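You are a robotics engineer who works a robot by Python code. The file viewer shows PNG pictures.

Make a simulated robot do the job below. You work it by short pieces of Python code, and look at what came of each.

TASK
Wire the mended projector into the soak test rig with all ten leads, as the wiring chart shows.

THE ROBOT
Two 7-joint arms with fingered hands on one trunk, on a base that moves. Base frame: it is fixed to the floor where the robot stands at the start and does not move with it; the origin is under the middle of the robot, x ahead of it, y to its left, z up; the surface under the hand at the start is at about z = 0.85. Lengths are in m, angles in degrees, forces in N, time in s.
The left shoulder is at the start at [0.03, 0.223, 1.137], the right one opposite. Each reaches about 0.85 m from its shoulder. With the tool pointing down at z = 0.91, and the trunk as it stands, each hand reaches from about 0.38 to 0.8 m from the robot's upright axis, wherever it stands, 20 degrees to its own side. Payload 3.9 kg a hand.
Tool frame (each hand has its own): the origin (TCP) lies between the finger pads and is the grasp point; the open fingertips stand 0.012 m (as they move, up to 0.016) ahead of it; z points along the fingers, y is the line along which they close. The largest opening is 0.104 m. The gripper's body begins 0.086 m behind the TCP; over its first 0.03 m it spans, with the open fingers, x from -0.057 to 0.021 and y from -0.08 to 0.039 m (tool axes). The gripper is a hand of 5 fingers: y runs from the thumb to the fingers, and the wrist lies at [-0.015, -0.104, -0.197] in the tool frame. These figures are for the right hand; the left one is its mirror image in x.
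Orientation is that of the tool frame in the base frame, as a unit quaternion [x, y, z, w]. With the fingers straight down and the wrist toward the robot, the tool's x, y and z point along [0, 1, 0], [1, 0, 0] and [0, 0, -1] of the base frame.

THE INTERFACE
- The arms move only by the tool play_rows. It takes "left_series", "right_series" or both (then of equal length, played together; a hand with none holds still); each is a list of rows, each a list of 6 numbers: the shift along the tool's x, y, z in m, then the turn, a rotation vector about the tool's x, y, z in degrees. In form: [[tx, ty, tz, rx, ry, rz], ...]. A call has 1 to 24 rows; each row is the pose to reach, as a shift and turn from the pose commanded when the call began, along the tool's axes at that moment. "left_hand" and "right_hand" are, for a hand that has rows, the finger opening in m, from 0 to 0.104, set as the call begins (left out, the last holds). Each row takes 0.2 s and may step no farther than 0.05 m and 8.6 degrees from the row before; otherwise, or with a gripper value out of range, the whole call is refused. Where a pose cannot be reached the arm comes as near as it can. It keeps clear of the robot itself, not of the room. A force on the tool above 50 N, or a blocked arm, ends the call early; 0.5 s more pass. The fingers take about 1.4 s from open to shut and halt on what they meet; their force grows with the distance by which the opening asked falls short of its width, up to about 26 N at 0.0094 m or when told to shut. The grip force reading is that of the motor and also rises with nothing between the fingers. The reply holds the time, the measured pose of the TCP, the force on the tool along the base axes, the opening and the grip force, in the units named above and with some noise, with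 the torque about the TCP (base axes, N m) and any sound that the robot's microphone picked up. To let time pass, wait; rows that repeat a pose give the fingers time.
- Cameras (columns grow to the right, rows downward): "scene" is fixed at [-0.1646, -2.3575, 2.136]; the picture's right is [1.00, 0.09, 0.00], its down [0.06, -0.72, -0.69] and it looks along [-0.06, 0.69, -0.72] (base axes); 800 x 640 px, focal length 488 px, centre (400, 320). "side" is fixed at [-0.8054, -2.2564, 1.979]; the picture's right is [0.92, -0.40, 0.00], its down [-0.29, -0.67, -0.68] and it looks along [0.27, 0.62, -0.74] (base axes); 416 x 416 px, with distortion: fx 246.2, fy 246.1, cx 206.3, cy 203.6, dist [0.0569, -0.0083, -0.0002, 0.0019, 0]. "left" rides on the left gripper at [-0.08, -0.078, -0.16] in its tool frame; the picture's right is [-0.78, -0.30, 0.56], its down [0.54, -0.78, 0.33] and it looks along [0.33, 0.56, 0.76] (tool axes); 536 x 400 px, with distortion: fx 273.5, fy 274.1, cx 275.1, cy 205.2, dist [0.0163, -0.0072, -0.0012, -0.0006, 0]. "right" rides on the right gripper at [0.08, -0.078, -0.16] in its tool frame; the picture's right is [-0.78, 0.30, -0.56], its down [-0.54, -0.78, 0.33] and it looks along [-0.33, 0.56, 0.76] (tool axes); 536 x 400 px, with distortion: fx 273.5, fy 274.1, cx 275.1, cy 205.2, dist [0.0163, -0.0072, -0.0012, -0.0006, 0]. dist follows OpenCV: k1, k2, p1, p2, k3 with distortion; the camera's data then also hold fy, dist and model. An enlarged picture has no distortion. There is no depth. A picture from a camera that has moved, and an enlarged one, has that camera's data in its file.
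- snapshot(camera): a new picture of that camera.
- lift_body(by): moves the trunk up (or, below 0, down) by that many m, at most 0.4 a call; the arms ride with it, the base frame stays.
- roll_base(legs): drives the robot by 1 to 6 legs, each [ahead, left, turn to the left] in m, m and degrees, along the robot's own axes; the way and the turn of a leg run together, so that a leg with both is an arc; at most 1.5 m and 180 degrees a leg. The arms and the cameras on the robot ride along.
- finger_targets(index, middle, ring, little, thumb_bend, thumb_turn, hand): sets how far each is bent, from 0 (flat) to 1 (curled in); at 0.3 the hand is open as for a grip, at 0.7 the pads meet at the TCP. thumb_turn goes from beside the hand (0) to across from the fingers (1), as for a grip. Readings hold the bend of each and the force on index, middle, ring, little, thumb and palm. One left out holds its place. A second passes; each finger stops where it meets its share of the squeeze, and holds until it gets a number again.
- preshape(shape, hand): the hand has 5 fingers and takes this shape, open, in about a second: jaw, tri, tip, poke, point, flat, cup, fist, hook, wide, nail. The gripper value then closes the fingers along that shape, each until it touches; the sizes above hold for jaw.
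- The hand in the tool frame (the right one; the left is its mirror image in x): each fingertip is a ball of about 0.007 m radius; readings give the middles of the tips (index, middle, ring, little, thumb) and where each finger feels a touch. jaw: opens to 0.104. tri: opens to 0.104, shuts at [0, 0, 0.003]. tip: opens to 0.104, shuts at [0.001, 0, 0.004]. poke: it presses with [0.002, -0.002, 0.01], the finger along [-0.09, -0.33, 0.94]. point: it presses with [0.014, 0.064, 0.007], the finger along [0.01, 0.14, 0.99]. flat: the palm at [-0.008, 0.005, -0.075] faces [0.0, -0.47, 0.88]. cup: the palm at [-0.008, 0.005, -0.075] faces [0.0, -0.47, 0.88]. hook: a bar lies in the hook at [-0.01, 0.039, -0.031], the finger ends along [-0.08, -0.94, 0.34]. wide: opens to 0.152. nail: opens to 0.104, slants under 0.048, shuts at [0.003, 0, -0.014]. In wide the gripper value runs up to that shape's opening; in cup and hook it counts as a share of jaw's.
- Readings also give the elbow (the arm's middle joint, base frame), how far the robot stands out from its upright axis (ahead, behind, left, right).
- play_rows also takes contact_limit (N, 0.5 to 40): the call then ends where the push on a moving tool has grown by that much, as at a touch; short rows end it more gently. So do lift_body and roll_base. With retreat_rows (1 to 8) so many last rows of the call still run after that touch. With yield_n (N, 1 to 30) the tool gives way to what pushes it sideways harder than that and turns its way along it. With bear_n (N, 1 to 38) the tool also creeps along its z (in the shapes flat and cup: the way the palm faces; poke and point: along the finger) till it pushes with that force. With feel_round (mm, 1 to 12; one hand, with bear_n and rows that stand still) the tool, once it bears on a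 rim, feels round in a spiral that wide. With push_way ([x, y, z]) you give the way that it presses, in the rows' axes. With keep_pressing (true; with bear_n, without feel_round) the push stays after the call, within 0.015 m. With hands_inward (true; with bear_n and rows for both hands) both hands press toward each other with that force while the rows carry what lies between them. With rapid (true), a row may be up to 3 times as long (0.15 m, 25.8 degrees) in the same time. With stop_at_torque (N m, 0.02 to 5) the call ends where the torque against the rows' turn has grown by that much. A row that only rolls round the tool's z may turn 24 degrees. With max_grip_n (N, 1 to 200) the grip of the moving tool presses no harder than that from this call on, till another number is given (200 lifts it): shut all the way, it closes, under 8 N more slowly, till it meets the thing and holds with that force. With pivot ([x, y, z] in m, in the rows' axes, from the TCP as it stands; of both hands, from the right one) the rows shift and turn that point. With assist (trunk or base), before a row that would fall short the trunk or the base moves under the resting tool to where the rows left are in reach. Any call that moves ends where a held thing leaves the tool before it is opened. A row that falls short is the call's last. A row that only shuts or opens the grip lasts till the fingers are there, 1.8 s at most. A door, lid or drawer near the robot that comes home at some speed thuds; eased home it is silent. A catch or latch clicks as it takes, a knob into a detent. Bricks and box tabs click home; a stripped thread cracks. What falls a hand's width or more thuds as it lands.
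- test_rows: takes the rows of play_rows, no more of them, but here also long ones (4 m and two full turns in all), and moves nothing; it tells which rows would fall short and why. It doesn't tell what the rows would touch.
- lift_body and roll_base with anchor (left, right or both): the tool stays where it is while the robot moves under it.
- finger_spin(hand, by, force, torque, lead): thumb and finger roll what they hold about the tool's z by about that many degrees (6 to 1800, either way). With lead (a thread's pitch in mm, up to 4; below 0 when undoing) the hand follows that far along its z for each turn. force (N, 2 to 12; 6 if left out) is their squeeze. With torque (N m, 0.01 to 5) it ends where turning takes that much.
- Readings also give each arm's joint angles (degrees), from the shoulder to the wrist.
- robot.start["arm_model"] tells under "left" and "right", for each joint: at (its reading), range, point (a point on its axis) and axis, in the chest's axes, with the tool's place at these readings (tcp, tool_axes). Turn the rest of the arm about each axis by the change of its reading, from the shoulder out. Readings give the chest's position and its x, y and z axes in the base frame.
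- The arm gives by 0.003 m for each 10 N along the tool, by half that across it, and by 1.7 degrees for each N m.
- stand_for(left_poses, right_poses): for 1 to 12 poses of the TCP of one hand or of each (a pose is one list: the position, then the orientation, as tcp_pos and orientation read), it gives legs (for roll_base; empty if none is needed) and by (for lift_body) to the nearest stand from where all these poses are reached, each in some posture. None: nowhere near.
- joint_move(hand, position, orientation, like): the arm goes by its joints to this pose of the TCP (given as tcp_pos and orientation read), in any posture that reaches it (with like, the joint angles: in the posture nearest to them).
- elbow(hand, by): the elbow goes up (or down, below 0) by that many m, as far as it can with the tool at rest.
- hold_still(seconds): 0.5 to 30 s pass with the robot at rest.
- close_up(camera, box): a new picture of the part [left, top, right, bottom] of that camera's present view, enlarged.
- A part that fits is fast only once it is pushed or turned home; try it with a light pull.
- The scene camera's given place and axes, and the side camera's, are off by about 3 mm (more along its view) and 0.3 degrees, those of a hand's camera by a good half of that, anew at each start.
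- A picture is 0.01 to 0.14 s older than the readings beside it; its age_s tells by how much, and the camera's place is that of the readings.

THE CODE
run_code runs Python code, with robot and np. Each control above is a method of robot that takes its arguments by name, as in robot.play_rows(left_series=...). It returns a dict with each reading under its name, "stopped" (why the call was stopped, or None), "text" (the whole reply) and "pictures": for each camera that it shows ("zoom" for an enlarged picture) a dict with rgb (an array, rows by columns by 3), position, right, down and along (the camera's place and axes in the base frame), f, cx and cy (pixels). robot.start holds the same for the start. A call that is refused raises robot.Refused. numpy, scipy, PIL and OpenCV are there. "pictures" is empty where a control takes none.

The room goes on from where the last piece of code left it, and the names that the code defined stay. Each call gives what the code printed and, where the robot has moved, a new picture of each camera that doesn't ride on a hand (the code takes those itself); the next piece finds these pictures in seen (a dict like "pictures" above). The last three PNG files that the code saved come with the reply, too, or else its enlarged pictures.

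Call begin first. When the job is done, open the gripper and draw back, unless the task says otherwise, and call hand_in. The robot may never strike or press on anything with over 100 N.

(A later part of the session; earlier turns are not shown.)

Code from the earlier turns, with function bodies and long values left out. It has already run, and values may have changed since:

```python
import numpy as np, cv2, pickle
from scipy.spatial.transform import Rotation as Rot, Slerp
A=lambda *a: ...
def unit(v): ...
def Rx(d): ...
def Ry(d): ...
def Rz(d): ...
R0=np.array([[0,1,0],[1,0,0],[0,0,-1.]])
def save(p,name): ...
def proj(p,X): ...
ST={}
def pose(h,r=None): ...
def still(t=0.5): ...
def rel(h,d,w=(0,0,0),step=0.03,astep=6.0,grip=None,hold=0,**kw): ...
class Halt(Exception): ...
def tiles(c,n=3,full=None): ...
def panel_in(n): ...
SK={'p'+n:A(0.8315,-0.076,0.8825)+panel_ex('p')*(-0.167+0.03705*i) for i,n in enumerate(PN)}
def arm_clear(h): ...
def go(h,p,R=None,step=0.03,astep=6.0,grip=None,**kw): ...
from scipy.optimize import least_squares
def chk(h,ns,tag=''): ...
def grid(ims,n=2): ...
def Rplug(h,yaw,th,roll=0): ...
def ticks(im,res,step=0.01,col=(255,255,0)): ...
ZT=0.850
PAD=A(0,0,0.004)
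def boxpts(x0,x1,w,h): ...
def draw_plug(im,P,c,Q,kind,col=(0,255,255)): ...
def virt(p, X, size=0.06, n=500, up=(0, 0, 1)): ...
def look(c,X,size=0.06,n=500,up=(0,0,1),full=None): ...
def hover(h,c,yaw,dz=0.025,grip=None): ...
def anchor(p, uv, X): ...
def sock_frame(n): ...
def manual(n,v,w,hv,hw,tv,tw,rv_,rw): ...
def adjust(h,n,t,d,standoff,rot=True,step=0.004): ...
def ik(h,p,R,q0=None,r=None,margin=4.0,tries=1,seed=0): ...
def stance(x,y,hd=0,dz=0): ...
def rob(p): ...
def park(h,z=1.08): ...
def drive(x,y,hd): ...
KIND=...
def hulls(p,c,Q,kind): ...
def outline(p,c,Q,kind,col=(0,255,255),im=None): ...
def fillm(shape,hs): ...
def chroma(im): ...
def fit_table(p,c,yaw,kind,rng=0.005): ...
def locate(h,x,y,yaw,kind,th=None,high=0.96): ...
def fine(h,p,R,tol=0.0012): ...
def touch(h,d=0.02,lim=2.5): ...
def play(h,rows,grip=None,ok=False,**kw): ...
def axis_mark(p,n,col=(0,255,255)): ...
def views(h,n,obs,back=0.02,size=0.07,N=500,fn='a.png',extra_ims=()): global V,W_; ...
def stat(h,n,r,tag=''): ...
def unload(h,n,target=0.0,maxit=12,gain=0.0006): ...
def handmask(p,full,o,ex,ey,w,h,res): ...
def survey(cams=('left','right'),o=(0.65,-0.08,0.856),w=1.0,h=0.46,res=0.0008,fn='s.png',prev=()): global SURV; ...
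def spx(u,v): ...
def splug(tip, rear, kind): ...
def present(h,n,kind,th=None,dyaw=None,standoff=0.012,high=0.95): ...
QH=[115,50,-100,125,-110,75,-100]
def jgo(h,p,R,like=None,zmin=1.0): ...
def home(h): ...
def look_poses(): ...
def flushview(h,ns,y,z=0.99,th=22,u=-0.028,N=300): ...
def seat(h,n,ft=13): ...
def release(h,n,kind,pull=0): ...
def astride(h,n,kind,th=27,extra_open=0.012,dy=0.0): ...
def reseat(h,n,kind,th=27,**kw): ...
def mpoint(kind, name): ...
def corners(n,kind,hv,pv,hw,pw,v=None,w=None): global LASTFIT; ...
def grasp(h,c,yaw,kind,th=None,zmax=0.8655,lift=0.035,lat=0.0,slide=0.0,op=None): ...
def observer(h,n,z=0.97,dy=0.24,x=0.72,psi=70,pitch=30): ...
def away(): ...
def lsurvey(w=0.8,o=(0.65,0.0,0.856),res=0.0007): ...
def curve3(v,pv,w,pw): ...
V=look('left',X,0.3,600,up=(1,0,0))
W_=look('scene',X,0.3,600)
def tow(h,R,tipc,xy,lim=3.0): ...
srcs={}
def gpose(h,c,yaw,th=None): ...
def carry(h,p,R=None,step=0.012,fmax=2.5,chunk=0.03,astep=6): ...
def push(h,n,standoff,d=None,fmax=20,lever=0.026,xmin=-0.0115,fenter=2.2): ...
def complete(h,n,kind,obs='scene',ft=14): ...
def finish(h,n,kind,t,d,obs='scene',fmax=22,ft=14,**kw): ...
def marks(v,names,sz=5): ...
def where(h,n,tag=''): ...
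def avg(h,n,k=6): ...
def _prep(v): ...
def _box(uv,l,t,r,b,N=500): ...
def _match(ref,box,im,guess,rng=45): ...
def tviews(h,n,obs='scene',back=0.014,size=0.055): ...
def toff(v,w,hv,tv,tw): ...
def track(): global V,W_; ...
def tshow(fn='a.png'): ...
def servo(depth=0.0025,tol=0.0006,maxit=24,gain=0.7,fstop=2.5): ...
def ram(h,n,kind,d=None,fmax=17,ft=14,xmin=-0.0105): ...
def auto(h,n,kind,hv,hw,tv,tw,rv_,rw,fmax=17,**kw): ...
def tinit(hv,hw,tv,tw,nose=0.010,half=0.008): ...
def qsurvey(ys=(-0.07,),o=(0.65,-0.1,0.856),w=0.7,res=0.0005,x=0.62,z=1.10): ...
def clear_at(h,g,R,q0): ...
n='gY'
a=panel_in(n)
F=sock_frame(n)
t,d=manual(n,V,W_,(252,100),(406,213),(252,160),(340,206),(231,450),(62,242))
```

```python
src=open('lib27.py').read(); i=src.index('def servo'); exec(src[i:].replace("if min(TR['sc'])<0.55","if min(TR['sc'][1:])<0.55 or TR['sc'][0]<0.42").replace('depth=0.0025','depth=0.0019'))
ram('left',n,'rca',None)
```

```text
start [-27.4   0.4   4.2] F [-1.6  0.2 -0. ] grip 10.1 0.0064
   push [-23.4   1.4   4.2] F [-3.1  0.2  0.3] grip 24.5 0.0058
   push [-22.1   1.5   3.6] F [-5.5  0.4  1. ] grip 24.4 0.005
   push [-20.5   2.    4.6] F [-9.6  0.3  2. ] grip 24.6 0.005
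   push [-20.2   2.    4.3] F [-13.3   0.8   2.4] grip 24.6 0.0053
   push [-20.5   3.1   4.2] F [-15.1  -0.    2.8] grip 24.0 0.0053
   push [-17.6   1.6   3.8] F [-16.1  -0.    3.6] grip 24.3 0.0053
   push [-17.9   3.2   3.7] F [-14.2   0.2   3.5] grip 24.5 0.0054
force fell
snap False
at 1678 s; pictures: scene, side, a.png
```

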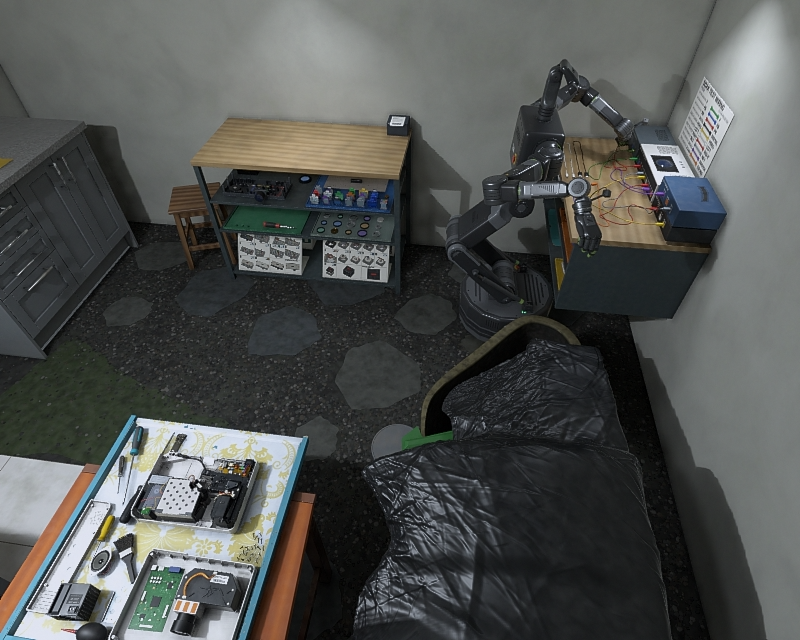

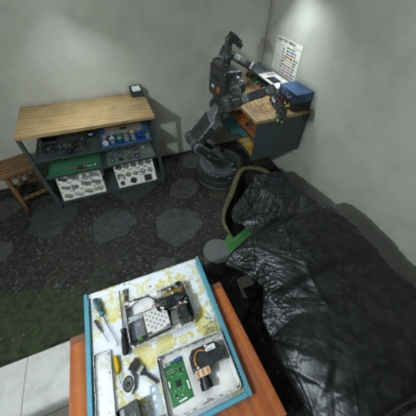

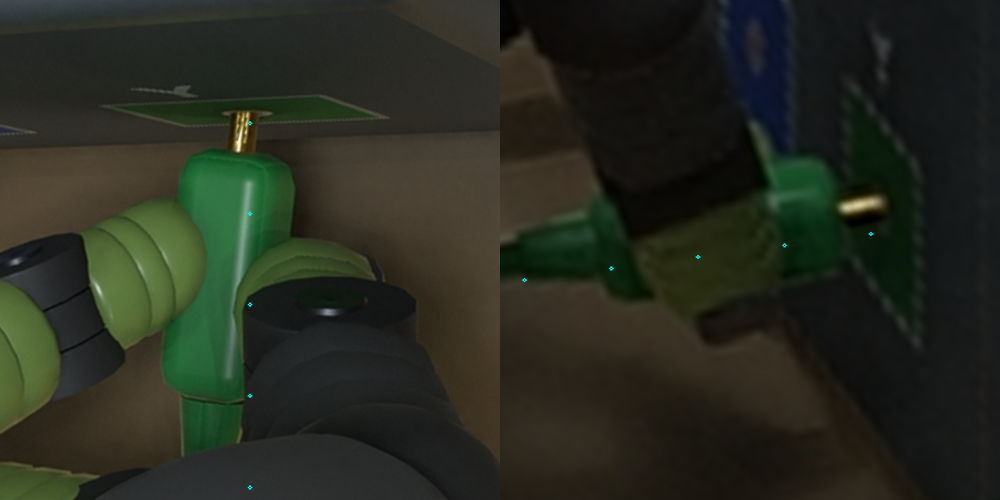

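```python
unload('left',n,-3.0)
r=rel('left',F@A(0,-0.003,0.0005),step=0.001,hold=2,ok=True); stat('left',n,r)
views('left',n,'scene',0.014,0.055)
```

```text
at -3.0 N: [-20.3   2.2   3.6] [-2.1 -0.   1.4]
    [-20.8  -0.7   4.8] F [-2.3 -0.1  0.5] grip 25.7 0.0054
at 1683 s; pictures: scene, side, a.png
```

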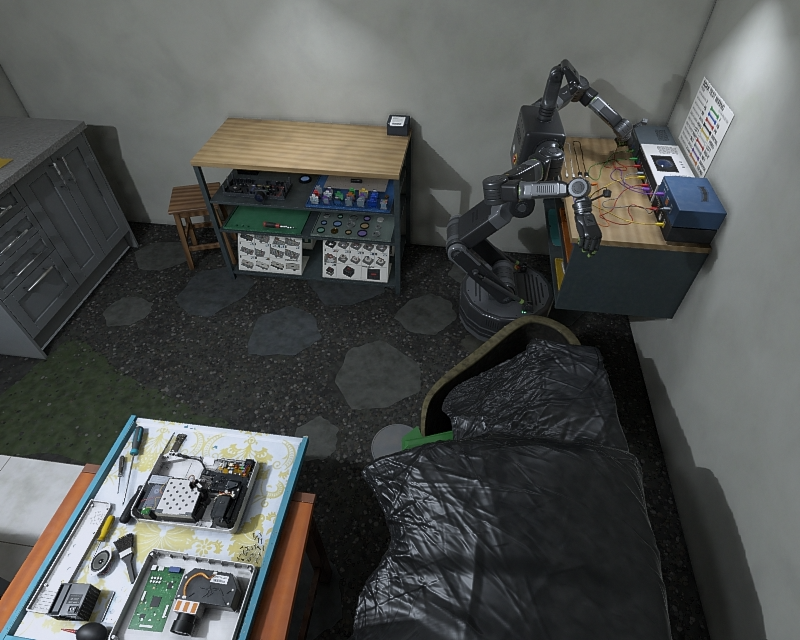

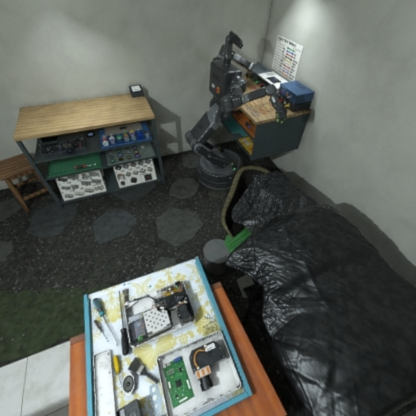

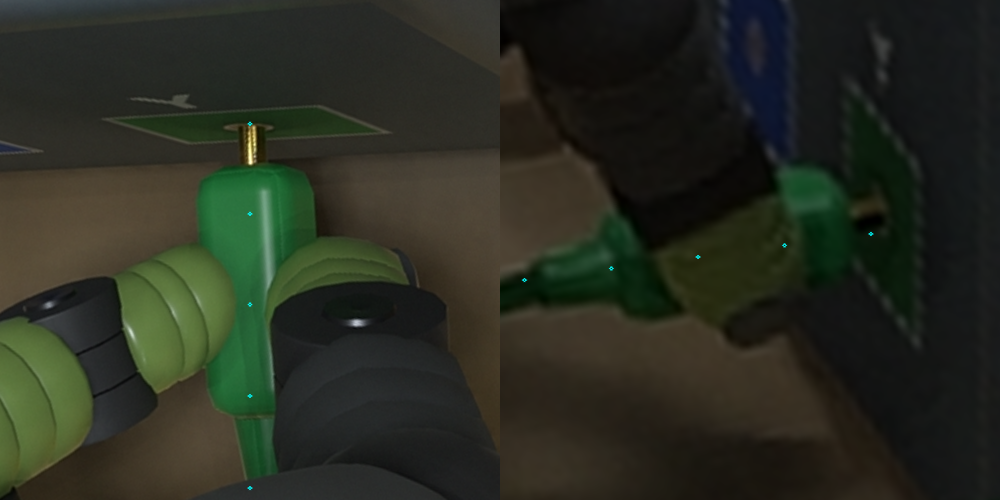

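```python
def ram(h,n,kind,d=None,fmax=17,ft=14,xmin=-0.0105,drift=(0,0)):
    a=panel_in(n); F=sock_frame(n); snapd=False; lever=KIND[kind][3]+0.013
    f=stat(h,n,still(),'start')
    if d is not None:
        lat=(d-a*(d@a))*lever
        if np.linalg.norm(lat)>0.001: r=rel(h,lat+a*0.001,step=0.001,hold=2,ok=True); f=stat(h,n,r,'level')
    fp=f[0]
    for i in range(16):
        s=(0.003 if f[0]>-7 else 0.002 if f[0]>-12 else 0.0012)
        r=rel(h,F@A(1,*drift)*s,step=0.001,hold=2,ok=True); f=stat(h,n,r,'push')
        if 'heard' in r['text']: snapd=True; break
        if f[0]<-fmax or r['stopped']: break
        if (pose(h)[0]-SK[n])@a>xmin: print('too deep'); break
        if f[0]>fp+1.5 and fp<-4: print('force fell'); break
        fp=f[0]
    print('snap',snapd)
    if snapd: complete(h,n,kind,'scene',ft)
    else: views(h,n,'scene',0.014,0.055)
    return snapd
rel('left',F@A(0,0,0.0015),step=0.001,hold=1,ok=True)
ram('left',n,'rca',None,drift=(-0.15,0.0),ft=13)
```

```text
start [-21.7  -1.7   6.1] F [-3.3  0.6 -0.6] grip 25.3 0.0053
   push [-19.8  -1.9   5.1] F [-6.8  2.5  0.5] grip 26.0 0.0046
   push [-18.   -0.4   5.8] F [-10.7   2.5   0.9] grip 26.1 0.0046
  >> heard: snap
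   push [-15.   -1.9   6.2] F [-8.   2.9  1. ] grip 26.1 0.0046
snap True
   seated [-13.5  -1.4   5.6] F [-14.    2.6   1.7] grip 25.9 0.0046
   at -2.0 N: [-16.   -0.8   6. ] [-1.5  3.9 -0. ]
at 1701 s; pictures: scene, side, a.png
```

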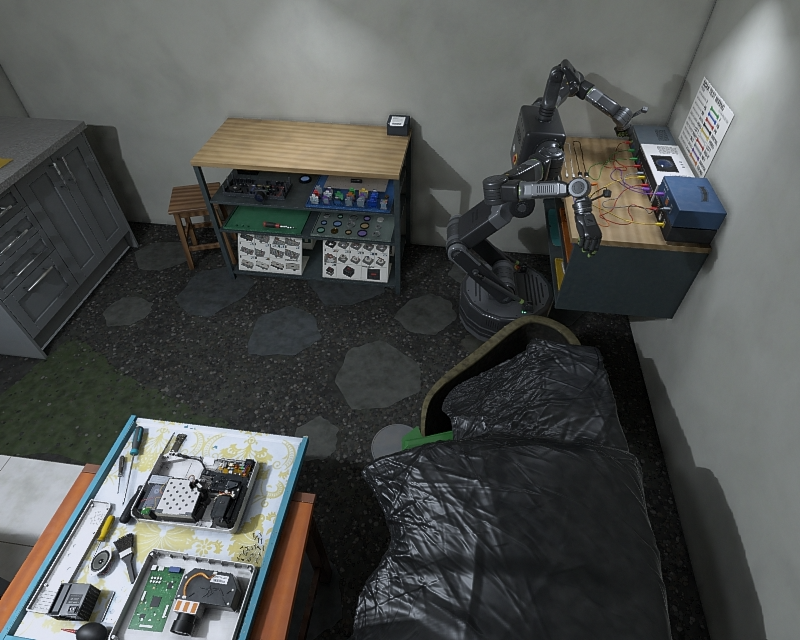

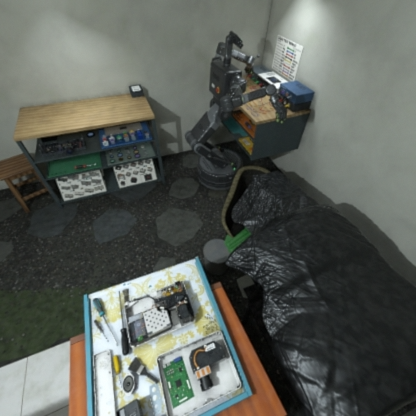

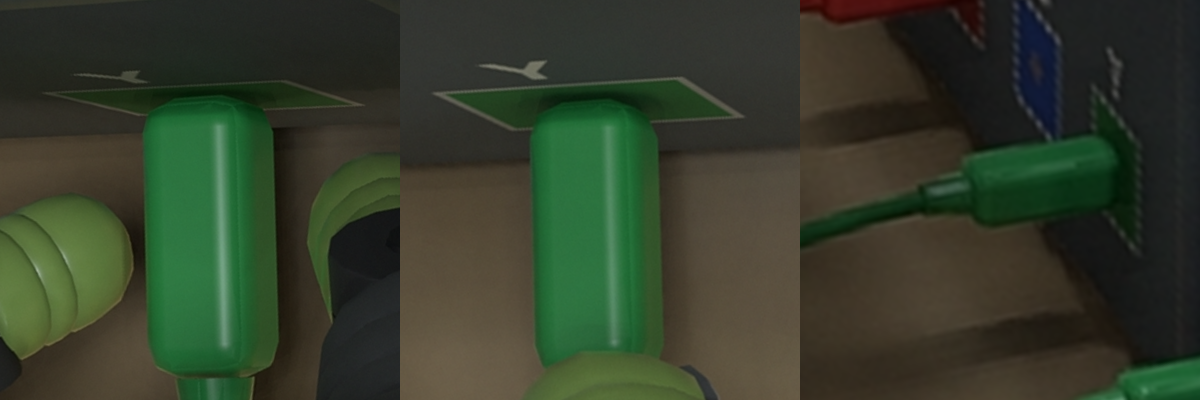

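```python
p,R=pose('left'); go('left',[0.72,p[1],1.0],Rplug('left',-20,25))
go('left',[0.64,0.12,1.10],Ry(14)@Rx(-12)@R0); still(); T1=tiles('left',3)
go('left',[0.62,-0.1,1.10],Ry(14)@Rx(-8)@R0); still()
_=survey(cams=('left',),o=(0.65,-0.02,0.856),w=0.8,h=0.46,res=0.0005,prev=[T1])
```

```text
at 1711 s; pictures: scene, side, s.png
```

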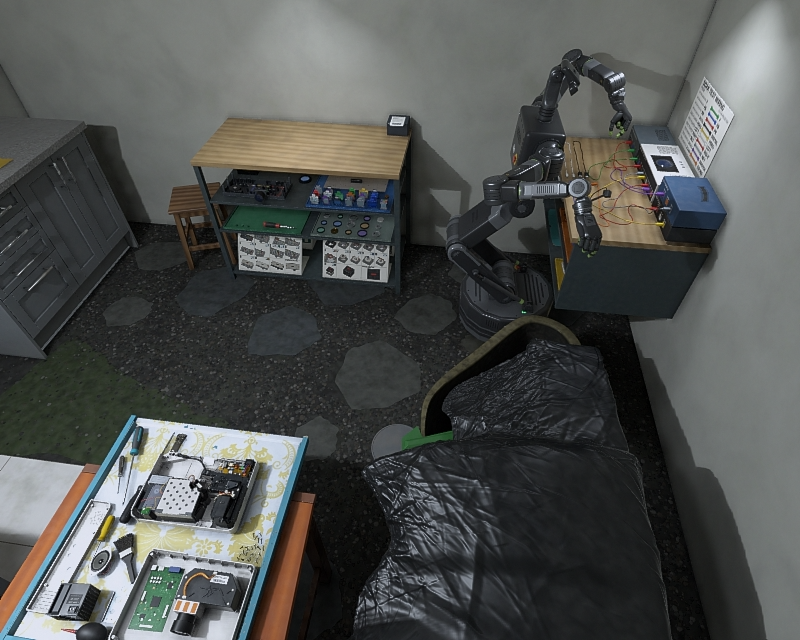

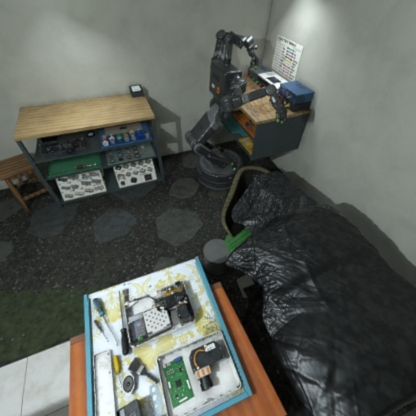

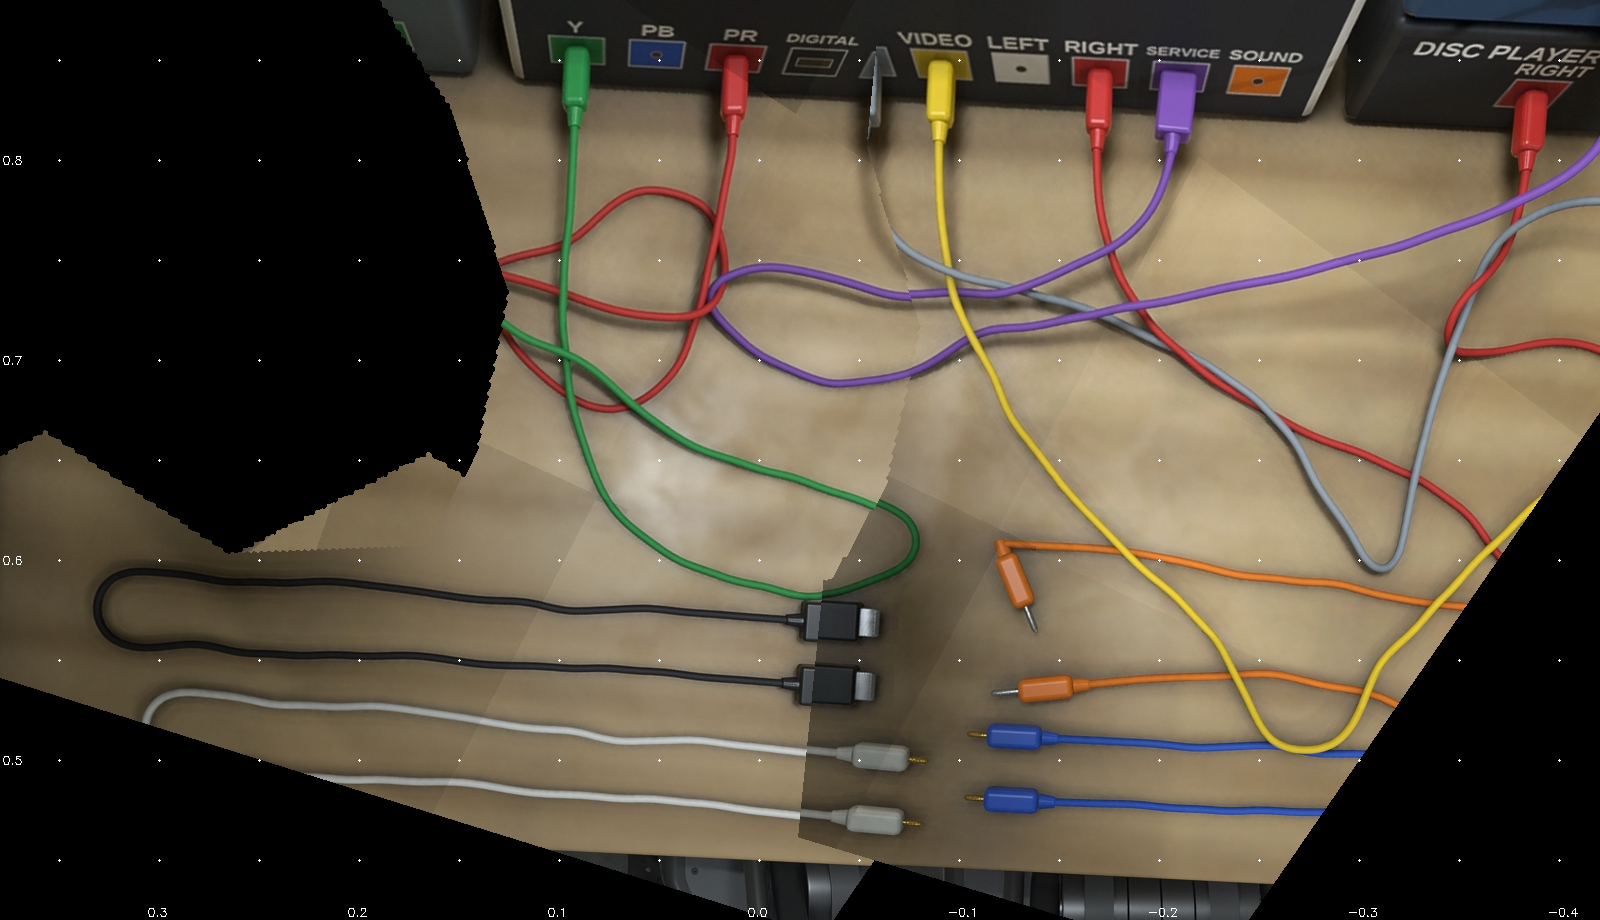

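```python
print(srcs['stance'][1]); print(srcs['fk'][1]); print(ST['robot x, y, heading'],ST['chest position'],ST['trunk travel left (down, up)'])
tg={'blk2':(A(0.537,-0.034,0.856),-92),'blk1':(A(0.57,-0.036,0.856),-92),'wh1':(A(0.5,-0.06,0.856),-93),'wh2':(A(0.469,-0.057,0.856),-93),
    'pD':(SK['pDIGITAL']-A(0.025,0,0),0),'gD':(SK['gDIGITAL']-A(0.02,0,0),-1)}
for bx in(0.25,0.20,0.15,0.10,0.05):
    print(bx)
    for k,(c_,hd) in tg.items():
        g,R=gpose('left',c_,hd); g=g+A(0.25-bx,0,0); e,q=ik('left',g,R,QH); print('   ',k,round(e,1),np.round(q))
```

```text
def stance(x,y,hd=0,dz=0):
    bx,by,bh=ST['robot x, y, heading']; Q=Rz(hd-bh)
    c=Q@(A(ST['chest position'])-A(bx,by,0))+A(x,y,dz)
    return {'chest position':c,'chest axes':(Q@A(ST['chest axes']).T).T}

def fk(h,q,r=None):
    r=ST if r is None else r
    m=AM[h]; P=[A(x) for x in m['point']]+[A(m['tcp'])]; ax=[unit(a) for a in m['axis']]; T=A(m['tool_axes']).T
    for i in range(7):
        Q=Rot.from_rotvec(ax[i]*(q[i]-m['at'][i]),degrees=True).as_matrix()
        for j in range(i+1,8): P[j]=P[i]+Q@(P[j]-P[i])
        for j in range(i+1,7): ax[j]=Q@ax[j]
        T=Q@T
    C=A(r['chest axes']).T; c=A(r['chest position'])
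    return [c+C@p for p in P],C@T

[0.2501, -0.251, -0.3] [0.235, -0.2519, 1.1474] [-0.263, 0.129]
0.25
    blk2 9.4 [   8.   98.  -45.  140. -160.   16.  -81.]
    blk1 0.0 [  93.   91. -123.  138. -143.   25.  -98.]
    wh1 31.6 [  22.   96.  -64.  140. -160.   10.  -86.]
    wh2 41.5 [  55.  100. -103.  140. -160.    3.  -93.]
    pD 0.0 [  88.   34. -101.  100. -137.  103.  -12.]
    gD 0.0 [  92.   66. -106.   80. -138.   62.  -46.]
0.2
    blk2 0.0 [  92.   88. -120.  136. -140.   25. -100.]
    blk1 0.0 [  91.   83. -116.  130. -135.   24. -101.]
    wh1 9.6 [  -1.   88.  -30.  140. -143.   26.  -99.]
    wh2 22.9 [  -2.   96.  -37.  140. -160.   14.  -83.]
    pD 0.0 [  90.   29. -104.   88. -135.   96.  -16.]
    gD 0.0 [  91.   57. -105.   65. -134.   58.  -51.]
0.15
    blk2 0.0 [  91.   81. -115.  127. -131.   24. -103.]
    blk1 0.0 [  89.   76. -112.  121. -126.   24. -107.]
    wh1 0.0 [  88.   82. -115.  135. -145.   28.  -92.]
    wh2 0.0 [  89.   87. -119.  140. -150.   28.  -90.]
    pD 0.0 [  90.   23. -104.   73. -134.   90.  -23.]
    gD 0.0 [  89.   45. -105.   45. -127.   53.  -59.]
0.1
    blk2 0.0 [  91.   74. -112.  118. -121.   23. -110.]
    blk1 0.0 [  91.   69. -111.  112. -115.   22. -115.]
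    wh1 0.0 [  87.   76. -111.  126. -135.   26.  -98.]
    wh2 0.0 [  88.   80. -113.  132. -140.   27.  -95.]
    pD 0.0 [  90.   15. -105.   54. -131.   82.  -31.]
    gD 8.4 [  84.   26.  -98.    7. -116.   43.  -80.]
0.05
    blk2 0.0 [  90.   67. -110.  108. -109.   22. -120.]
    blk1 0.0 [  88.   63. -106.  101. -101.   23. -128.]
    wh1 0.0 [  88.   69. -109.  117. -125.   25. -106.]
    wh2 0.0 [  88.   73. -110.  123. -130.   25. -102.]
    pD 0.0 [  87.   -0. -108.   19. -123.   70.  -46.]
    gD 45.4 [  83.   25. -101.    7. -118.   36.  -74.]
at 1711 s; pictures: none, as the robot has not moved
```

```python
drive(0.16,-0.25,0)
x,y,yaw=splug((878,686),(783,683),'hdmi'); print(x,y,yaw)
go('left',[0.58,-0.03,1.0],Rplug('left',-80,22)); print(ST['left_joint angles'])
c,yaw,sc,im=locate('left',x,y,yaw,'hdmi',high=0.95); print(ST['left_joint angles'],arm_clear('left'))
save(grid([im,look('left',c,0.14,400,up=Rz(yaw)@A(1,0,0))]),'a.png')
```

```text
base [0.1589, -0.2487, 0.2] 
0.5375000000000001 -0.035500000000000004 -91.808739322492
[123.0, 73.2, -115.4, 132.8, -113.6, 56.8, -94.5]
located [ 0.5378 -0.0378  0.8555] yaw -73.2 score 0.53
[107.5, 87.7, -124.2, 134.5, -120.6, 29.7, -111.7] {'stack': 0.508, 'proj': 0.373, 'table': 0.174, 'lwall': 0.115, 'fwall': 0.567}
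at 1718 s; pictures: scene, side, a.png
```

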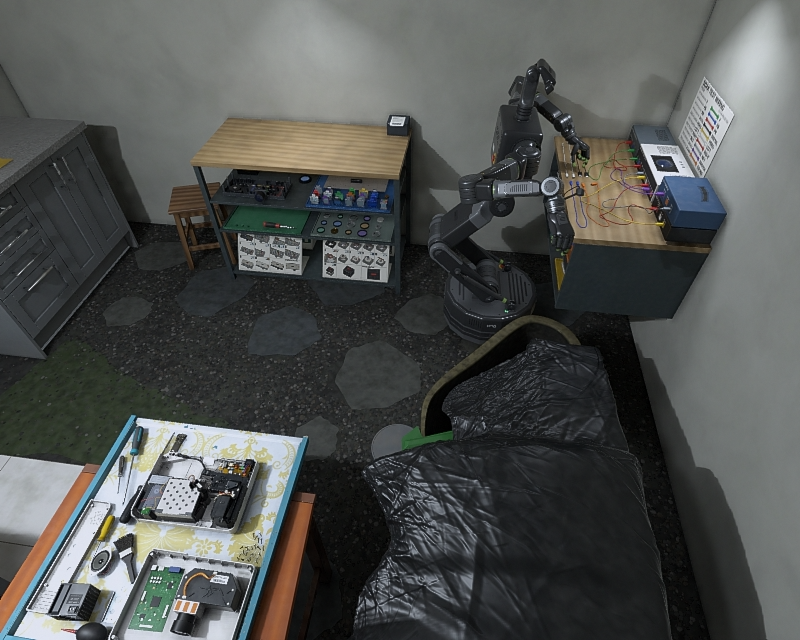

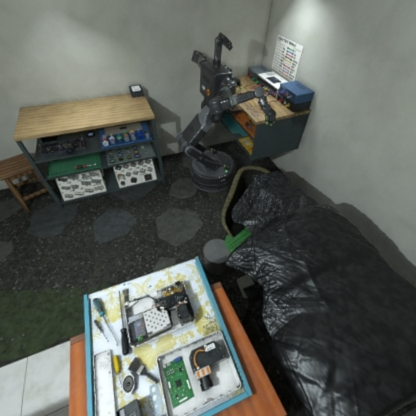

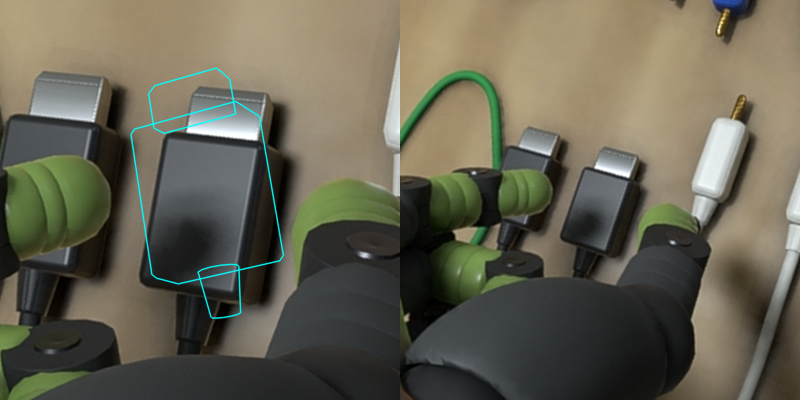

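```python
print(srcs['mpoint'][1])
c=A(0.5375,-0.0355,0.8555); yaw=-92
v=look('left',c,0.07,800,up=Rz(yaw)@A(1,0,0)); save(outline(v,c,Rz(yaw),'hdmi'),'a.png')
```

```text
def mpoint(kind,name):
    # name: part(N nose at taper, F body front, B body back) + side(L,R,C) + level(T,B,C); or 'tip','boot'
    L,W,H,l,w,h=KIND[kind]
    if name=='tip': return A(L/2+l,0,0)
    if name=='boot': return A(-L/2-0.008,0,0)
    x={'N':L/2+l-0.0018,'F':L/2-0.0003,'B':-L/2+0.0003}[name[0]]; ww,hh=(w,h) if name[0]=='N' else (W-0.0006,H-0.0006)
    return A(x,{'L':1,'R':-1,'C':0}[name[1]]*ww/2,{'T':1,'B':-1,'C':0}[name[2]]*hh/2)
at 1718 s; pictures: a.png
```

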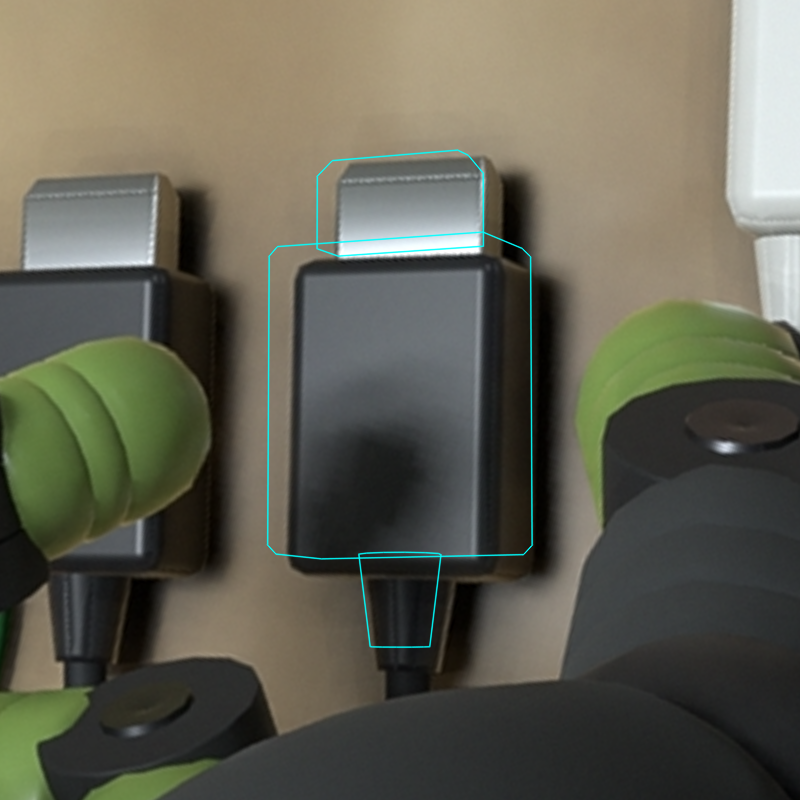

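```python
def fit_pts(v,kind,pts,c,yaw,free=False):
    K0=KIND[kind]
    def f(x):
        if free: KIND[kind]=(K0[0]+x[3]*1e-3,K0[1]+x[4]*1e-3,K0[2]+x[5]*1e-3,K0[3]+x[6]*1e-3,K0[4]+x[7]*1e-3,K0[5])
        cc=A(c[0]+x[0]*1e-3,c[1]+x[1]*1e-3,ZT+KIND[kind][2]/2); Q=Rz(yaw+x[2])
        out=np.concatenate([proj(v,cc+Q@mpoint(kind,k))-A(uv) for k,uv in pts.items()]); KIND[kind]=K0; return out
    s=least_squares(f,np.zeros(8 if free else 3)); print('fit',s.x,'res px',np.abs(s.fun).max())
    return A(c[0]+s.x[0]*1e-3,c[1]+s.x[1]*1e-3,ZT+K0[2]/2),yaw+s.x[2]
P_=dict(FLT=(294,262),FRT=(497,258),BLT=(289,570),BRT=(492,570),FRB=(538,268),BRB=(533,575),NLT=(338,181),NRT=(482,177))
fit_pts(v,'hdmi',P_,c,yaw,True); c,yaw=fit_pts(v,'hdmi',P_,c,yaw); print(c,yaw)
```

```text
fit [-1.1543  1.7435 -1.3458  0.3927 -1.4056 -0.6909  0.92   -0.3429] res px 3.4406410430958374
fit [-1.1329  1.5064 -1.7162] res px 13.050665860784875
[ 0.5364 -0.034   0.8555] -93.71623166662694
at 1718 s; pictures: none, as the robot has not moved
```

```python
KIND['hdmi']=(0.0272,0.020,0.0105,0.009,0.0138,0.0045)
def straddle(h,c,yaw,kind,op,slide=0.0,lat=0.0,th=None):
    g,R=gpose(h,c,yaw,th); g[2]=0.863; Q=Rz(yaw); s=g+Q@A(-slide,lat,0); H=KIND[kind][2]+0.003
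    go(h,s+A(0,0,H+0.012),R,step=0.01,grip=op); go(h,s+A(0,0,H),R,step=0.005); fine(h,s+A(0,0,H),R,0.0008)
    r=touch(h); print('touch',pose(h)[0][2],bool(r['stopped']))
    if slide and pose(h)[0][2]<0.8655:
        rel(h,[0,0,0.0015],step=0.002); rel(h,Q@A(slide,0,0),step=0.002,hold=1,contact_limit=4,ok=True); r=touch(h,0.008); print('touch',pose(h)[0][2],ST[h+'_finger forces'])
    still(); v=look(h,c,0.07,600,up=Q@A(1,0,0)); p,R=pose(h); im=v['rgb'].copy(); u=proj(v,p+R@PAD-A(0,0,0.003))
    cv2.drawMarker(im,(int(u[0]),int(u[1])),(0,255,255),cv2.MARKER_CROSS,9,1); save(im,'a.png'); return v
v=straddle('left',c,yaw,'hdmi',0.0255,slide=0.022)
```

```text
!! off by 0.0050 m 0.4 deg
touch 0.8634 True
touch 0.8628 [0.1, 0.0, 0.0, 0.1, 0.4, 0.0]
at 1729 s; pictures: scene, side, a.png
```

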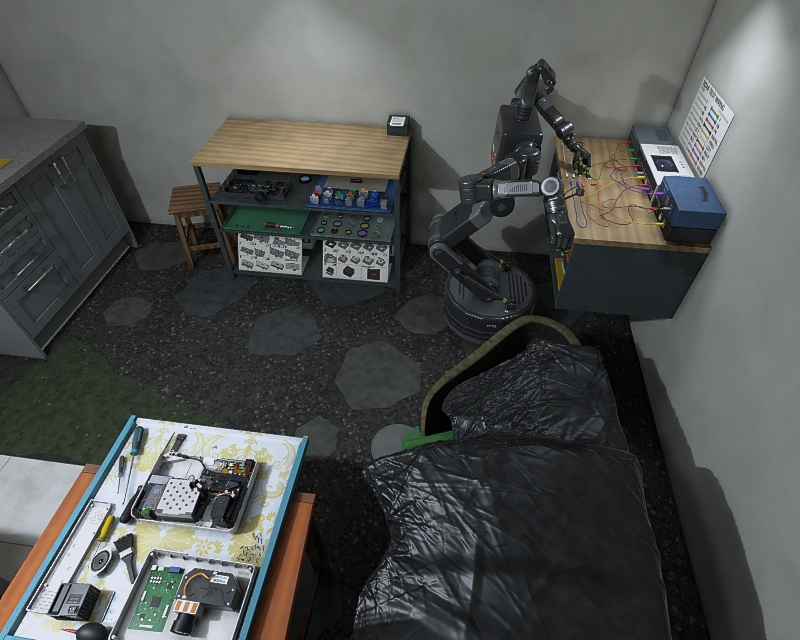

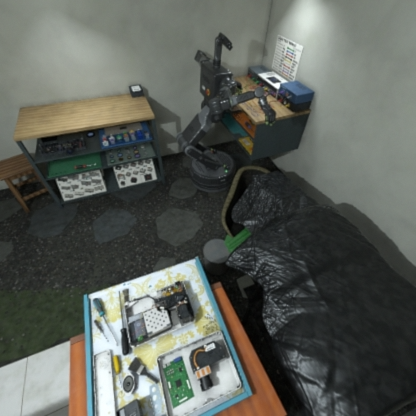

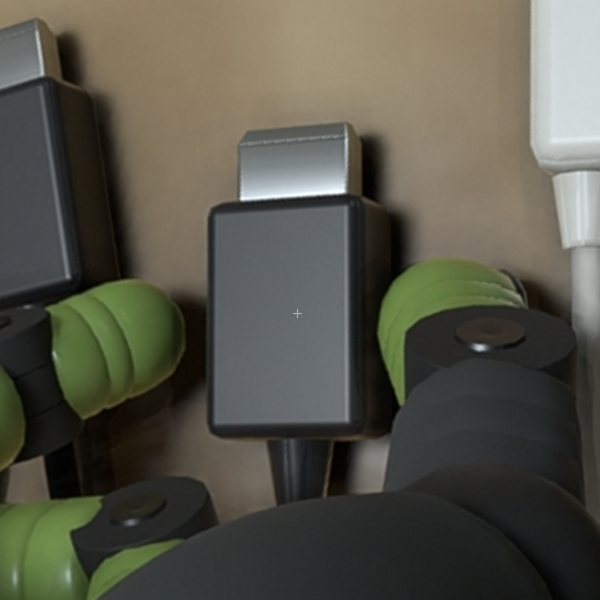

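```python
def pinch(h,yaw,d=(0,0),lift=0.035,dyaw=0):
    if np.linalg.norm(d)>0 or dyaw:
        rel(h,[0,0,0.0015],step=0.002); rel(h,Rz(yaw)@A(d[0],d[1],0),(0,0,dyaw),step=0.002,astep=2,hold=1); touch(h,0.008)
    print('z',pose(h)[0][2]); play(h,[[0]*6]*4,0.0,max_grip_n=200)
    r=rel(h,[0,0,lift],step=0.006,ok=True); still(); print('held gap',ST[h+'_finger_gap'],'ff',ST[h+'_finger forces'],r['stopped'])
    p,R=pose(h); save(look(h,p+R@PAD,0.07,400,up=Rz(yaw)@A(1,0,0))['rgb'],'b.png')
    if ST[h+'_finger forces'][0]<3: raise Halt('no hold')
pinch('left',yaw,(-0.003,0))
ok=carry('left',[0.56,-0.04,0.93],Rplug('left',-85,32))
if ok: ok=carry('left',[0.66,-0.04,0.935],Rplug('left',-40,32))
if ok: ok=carry('left',[0.73,-0.02,0.93],Rplug('left',0,32))
print(ST['left_joint angles'])
n='pDIGITAL'; a=panel_in(n); F=sock_frame(n)
if ok: present('left',n,'hdmi',dyaw=1,high=0.925,standoff=0.014); views('left',n,'scene',0.025,0.08)
```

```text
z 0.8628
held gap 0.0154 ff [10.9, 0.0, 0.1, 0.1, 10.9, 0.0] None
at [ 0.56 -0.04  0.93] f [-0.3, 0.3, 0.1] ff 10.8
at [ 0.659 -0.042  0.934] f [0.8, 0.3, -0.6] ff 10.9
at [ 0.73  -0.021  0.93 ] f [-0.6, 0.0, 1.1] ff 10.8
[95.2, 33.1, -102.3, 98.2, -131.2, 103.0, -14.8]
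presented [91.2, 27.5, -103.9, 81.4, -134.6, 92.2, -21.4] 10.9 0.0155
at 1750 s; pictures: scene, side, b.png, a.png
```

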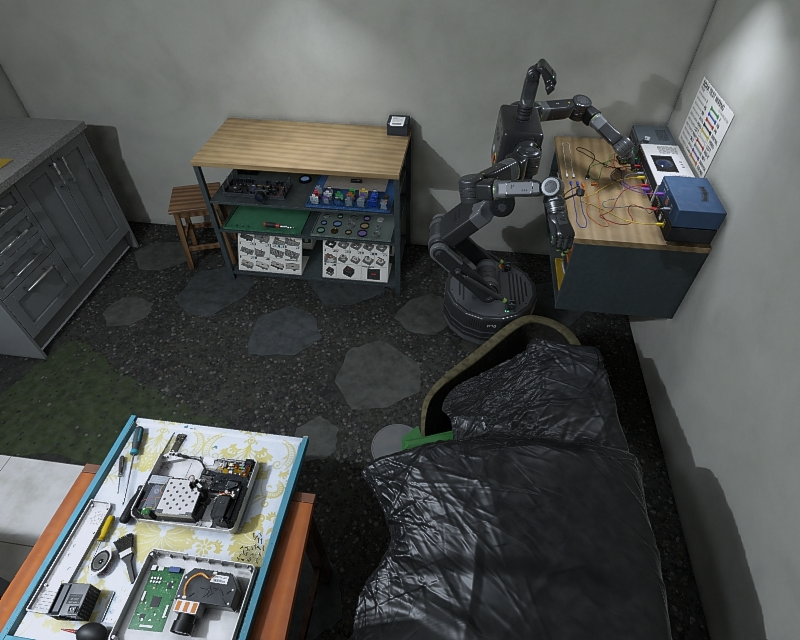

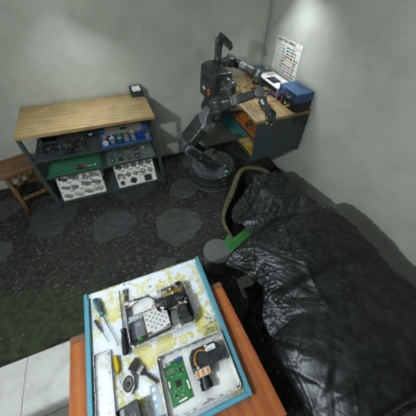

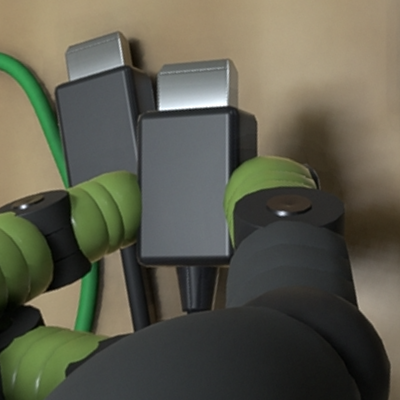

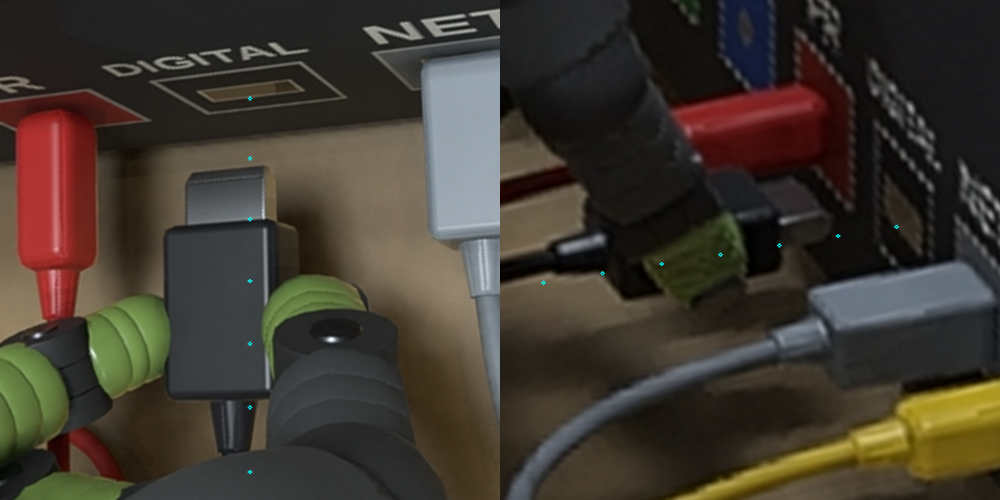

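```python
def gam(im,g=0.6): return (255*(im/255.)**g).astype(np.uint8)
def big(fn='a.png',k=1.8):
    save(grid([cv2.resize(gam(V['rgb'],0.75),None,fx=k,fy=k,interpolation=cv2.INTER_CUBIC),cv2.resize(gam(W_['rgb'],0.55),None,fx=k,fy=k,interpolation=cv2.INTER_CUBIC)]),fn)
big(k=2)
```

```text
at 1750 s; pictures: a.png
```

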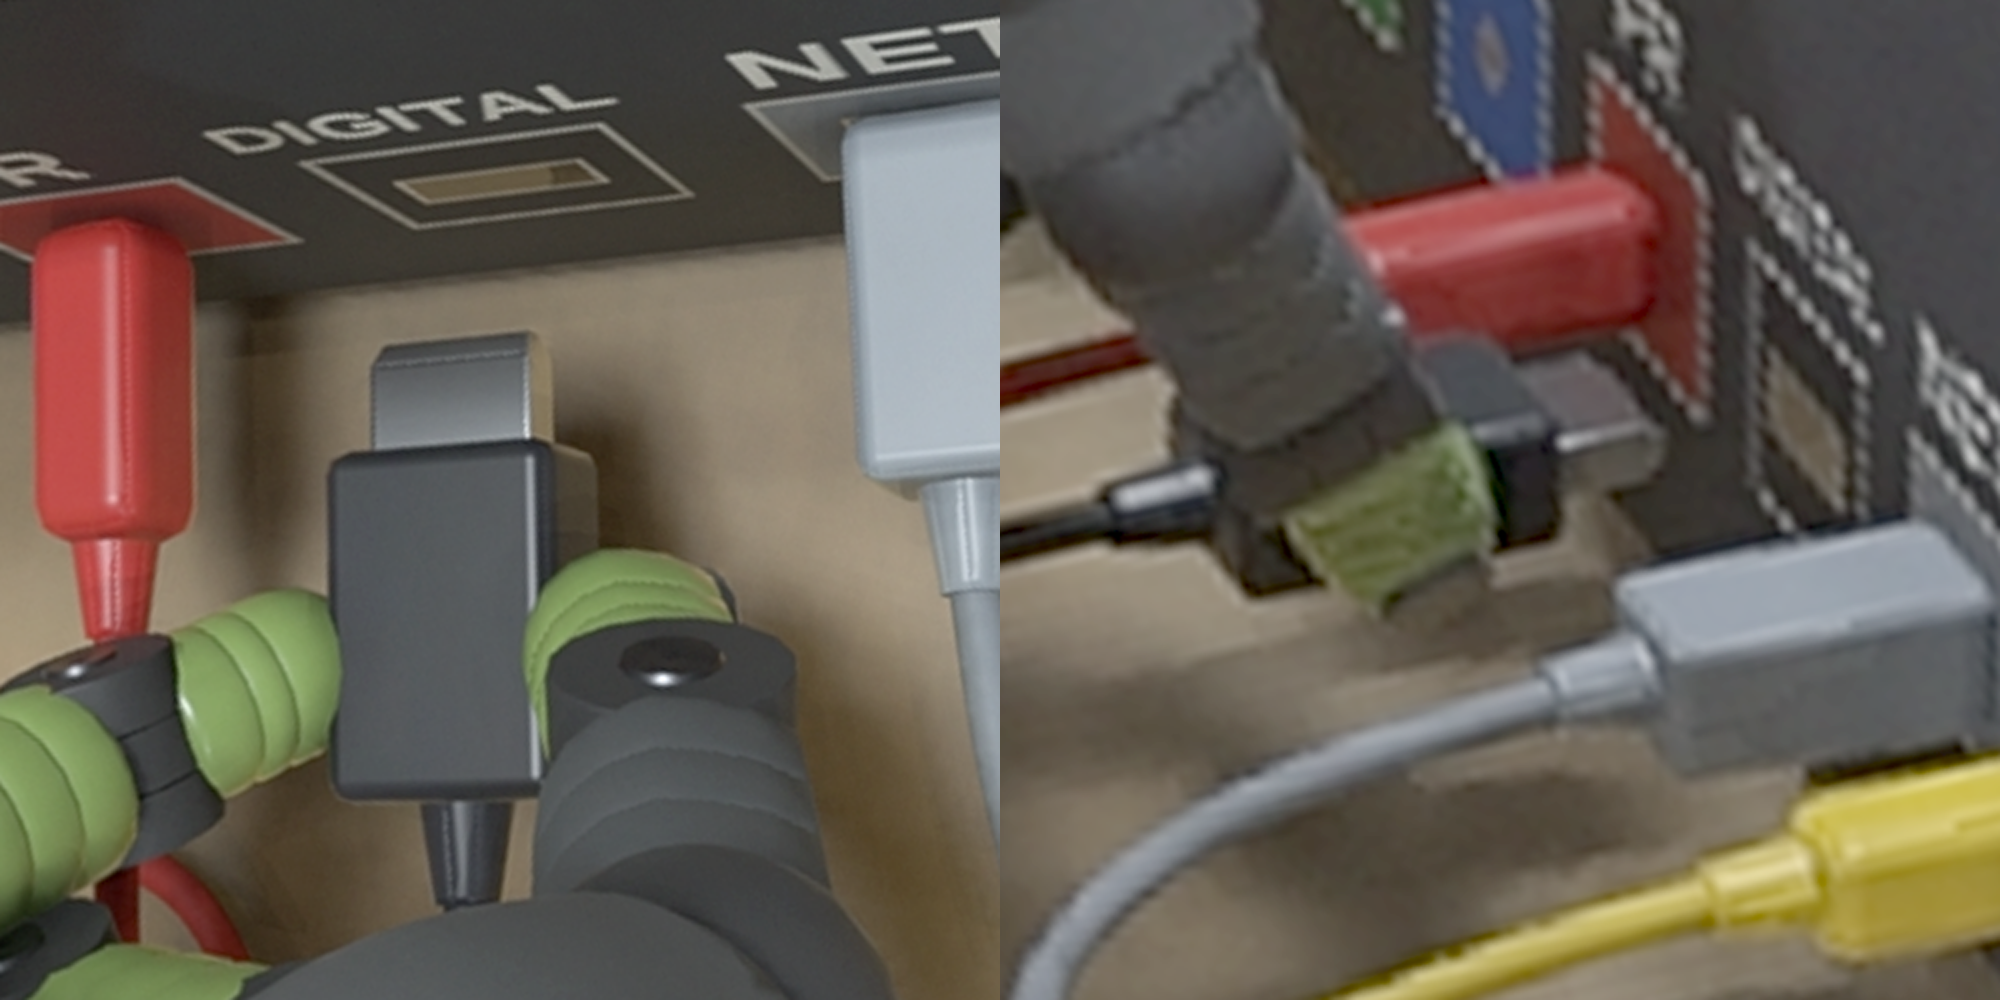

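```python
def cornersB(n,kind,hv,pv,hw,pw,k=2):
    fv=lambda u:(u[0]/k,u[1]/k); fw=lambda u:(u[0]/k-500,u[1]/k)
    return corners(n,kind,fv(hv),{q:fv(u) for q,u in pv.items()},fw(hw),{q:fw(u) for q,u in pw.items()})
t,d,roll=cornersB(n,'hdmi',(502,182),dict(NLT=(372,366),NRT=(526,353),FLT=(332,457),FRT=(546,444),BLT=(333,795),BRT=(540,797),FRB=(596,458)),
  (1806,423),dict(NLT=(1582,356),NRT=(1645,425),FLT=(1490,338),FRT=(1556,424),FRB=(1560,535),BRB=(1248,598),boot=(1110,505)))
save(grid(LASTFIT),'b.png')
```

```text
tip offset mm [-13.65   2.54   1.86] roll -3.1 pitch up 2.2 yaw -1.4 res 0.87
at 1750 s; pictures: b.png
```

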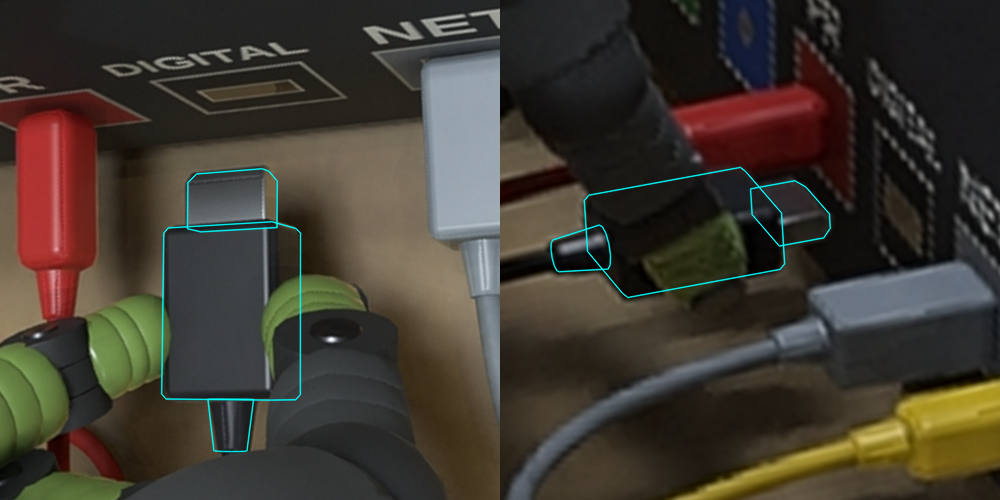

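```python
def adjust2(h,n,t,w,standoff,step=0.003):
    F=sock_frame(n); w=F@A(w); p,R=pose(h); Rc=Rot.from_rotvec(w,degrees=True).as_matrix()
    p1=SK[n]-F[:,0]*standoff-Rc@(t-p); return rel(h,p1-p,w,step=step,astep=1.5,hold=2)
adjust2('left',n,t,(2.5,1.0,1.0),0.005); print(still()['left_mean force'],ST['left_finger forces']); tviews('left',n); big(k=2)
```

```text
[-0.29, -0.01, 0.0] [10.9, 0.0, 0.0, 0.1, 10.9, 0.0]
at 1752 s; pictures: scene, side, a.png
```

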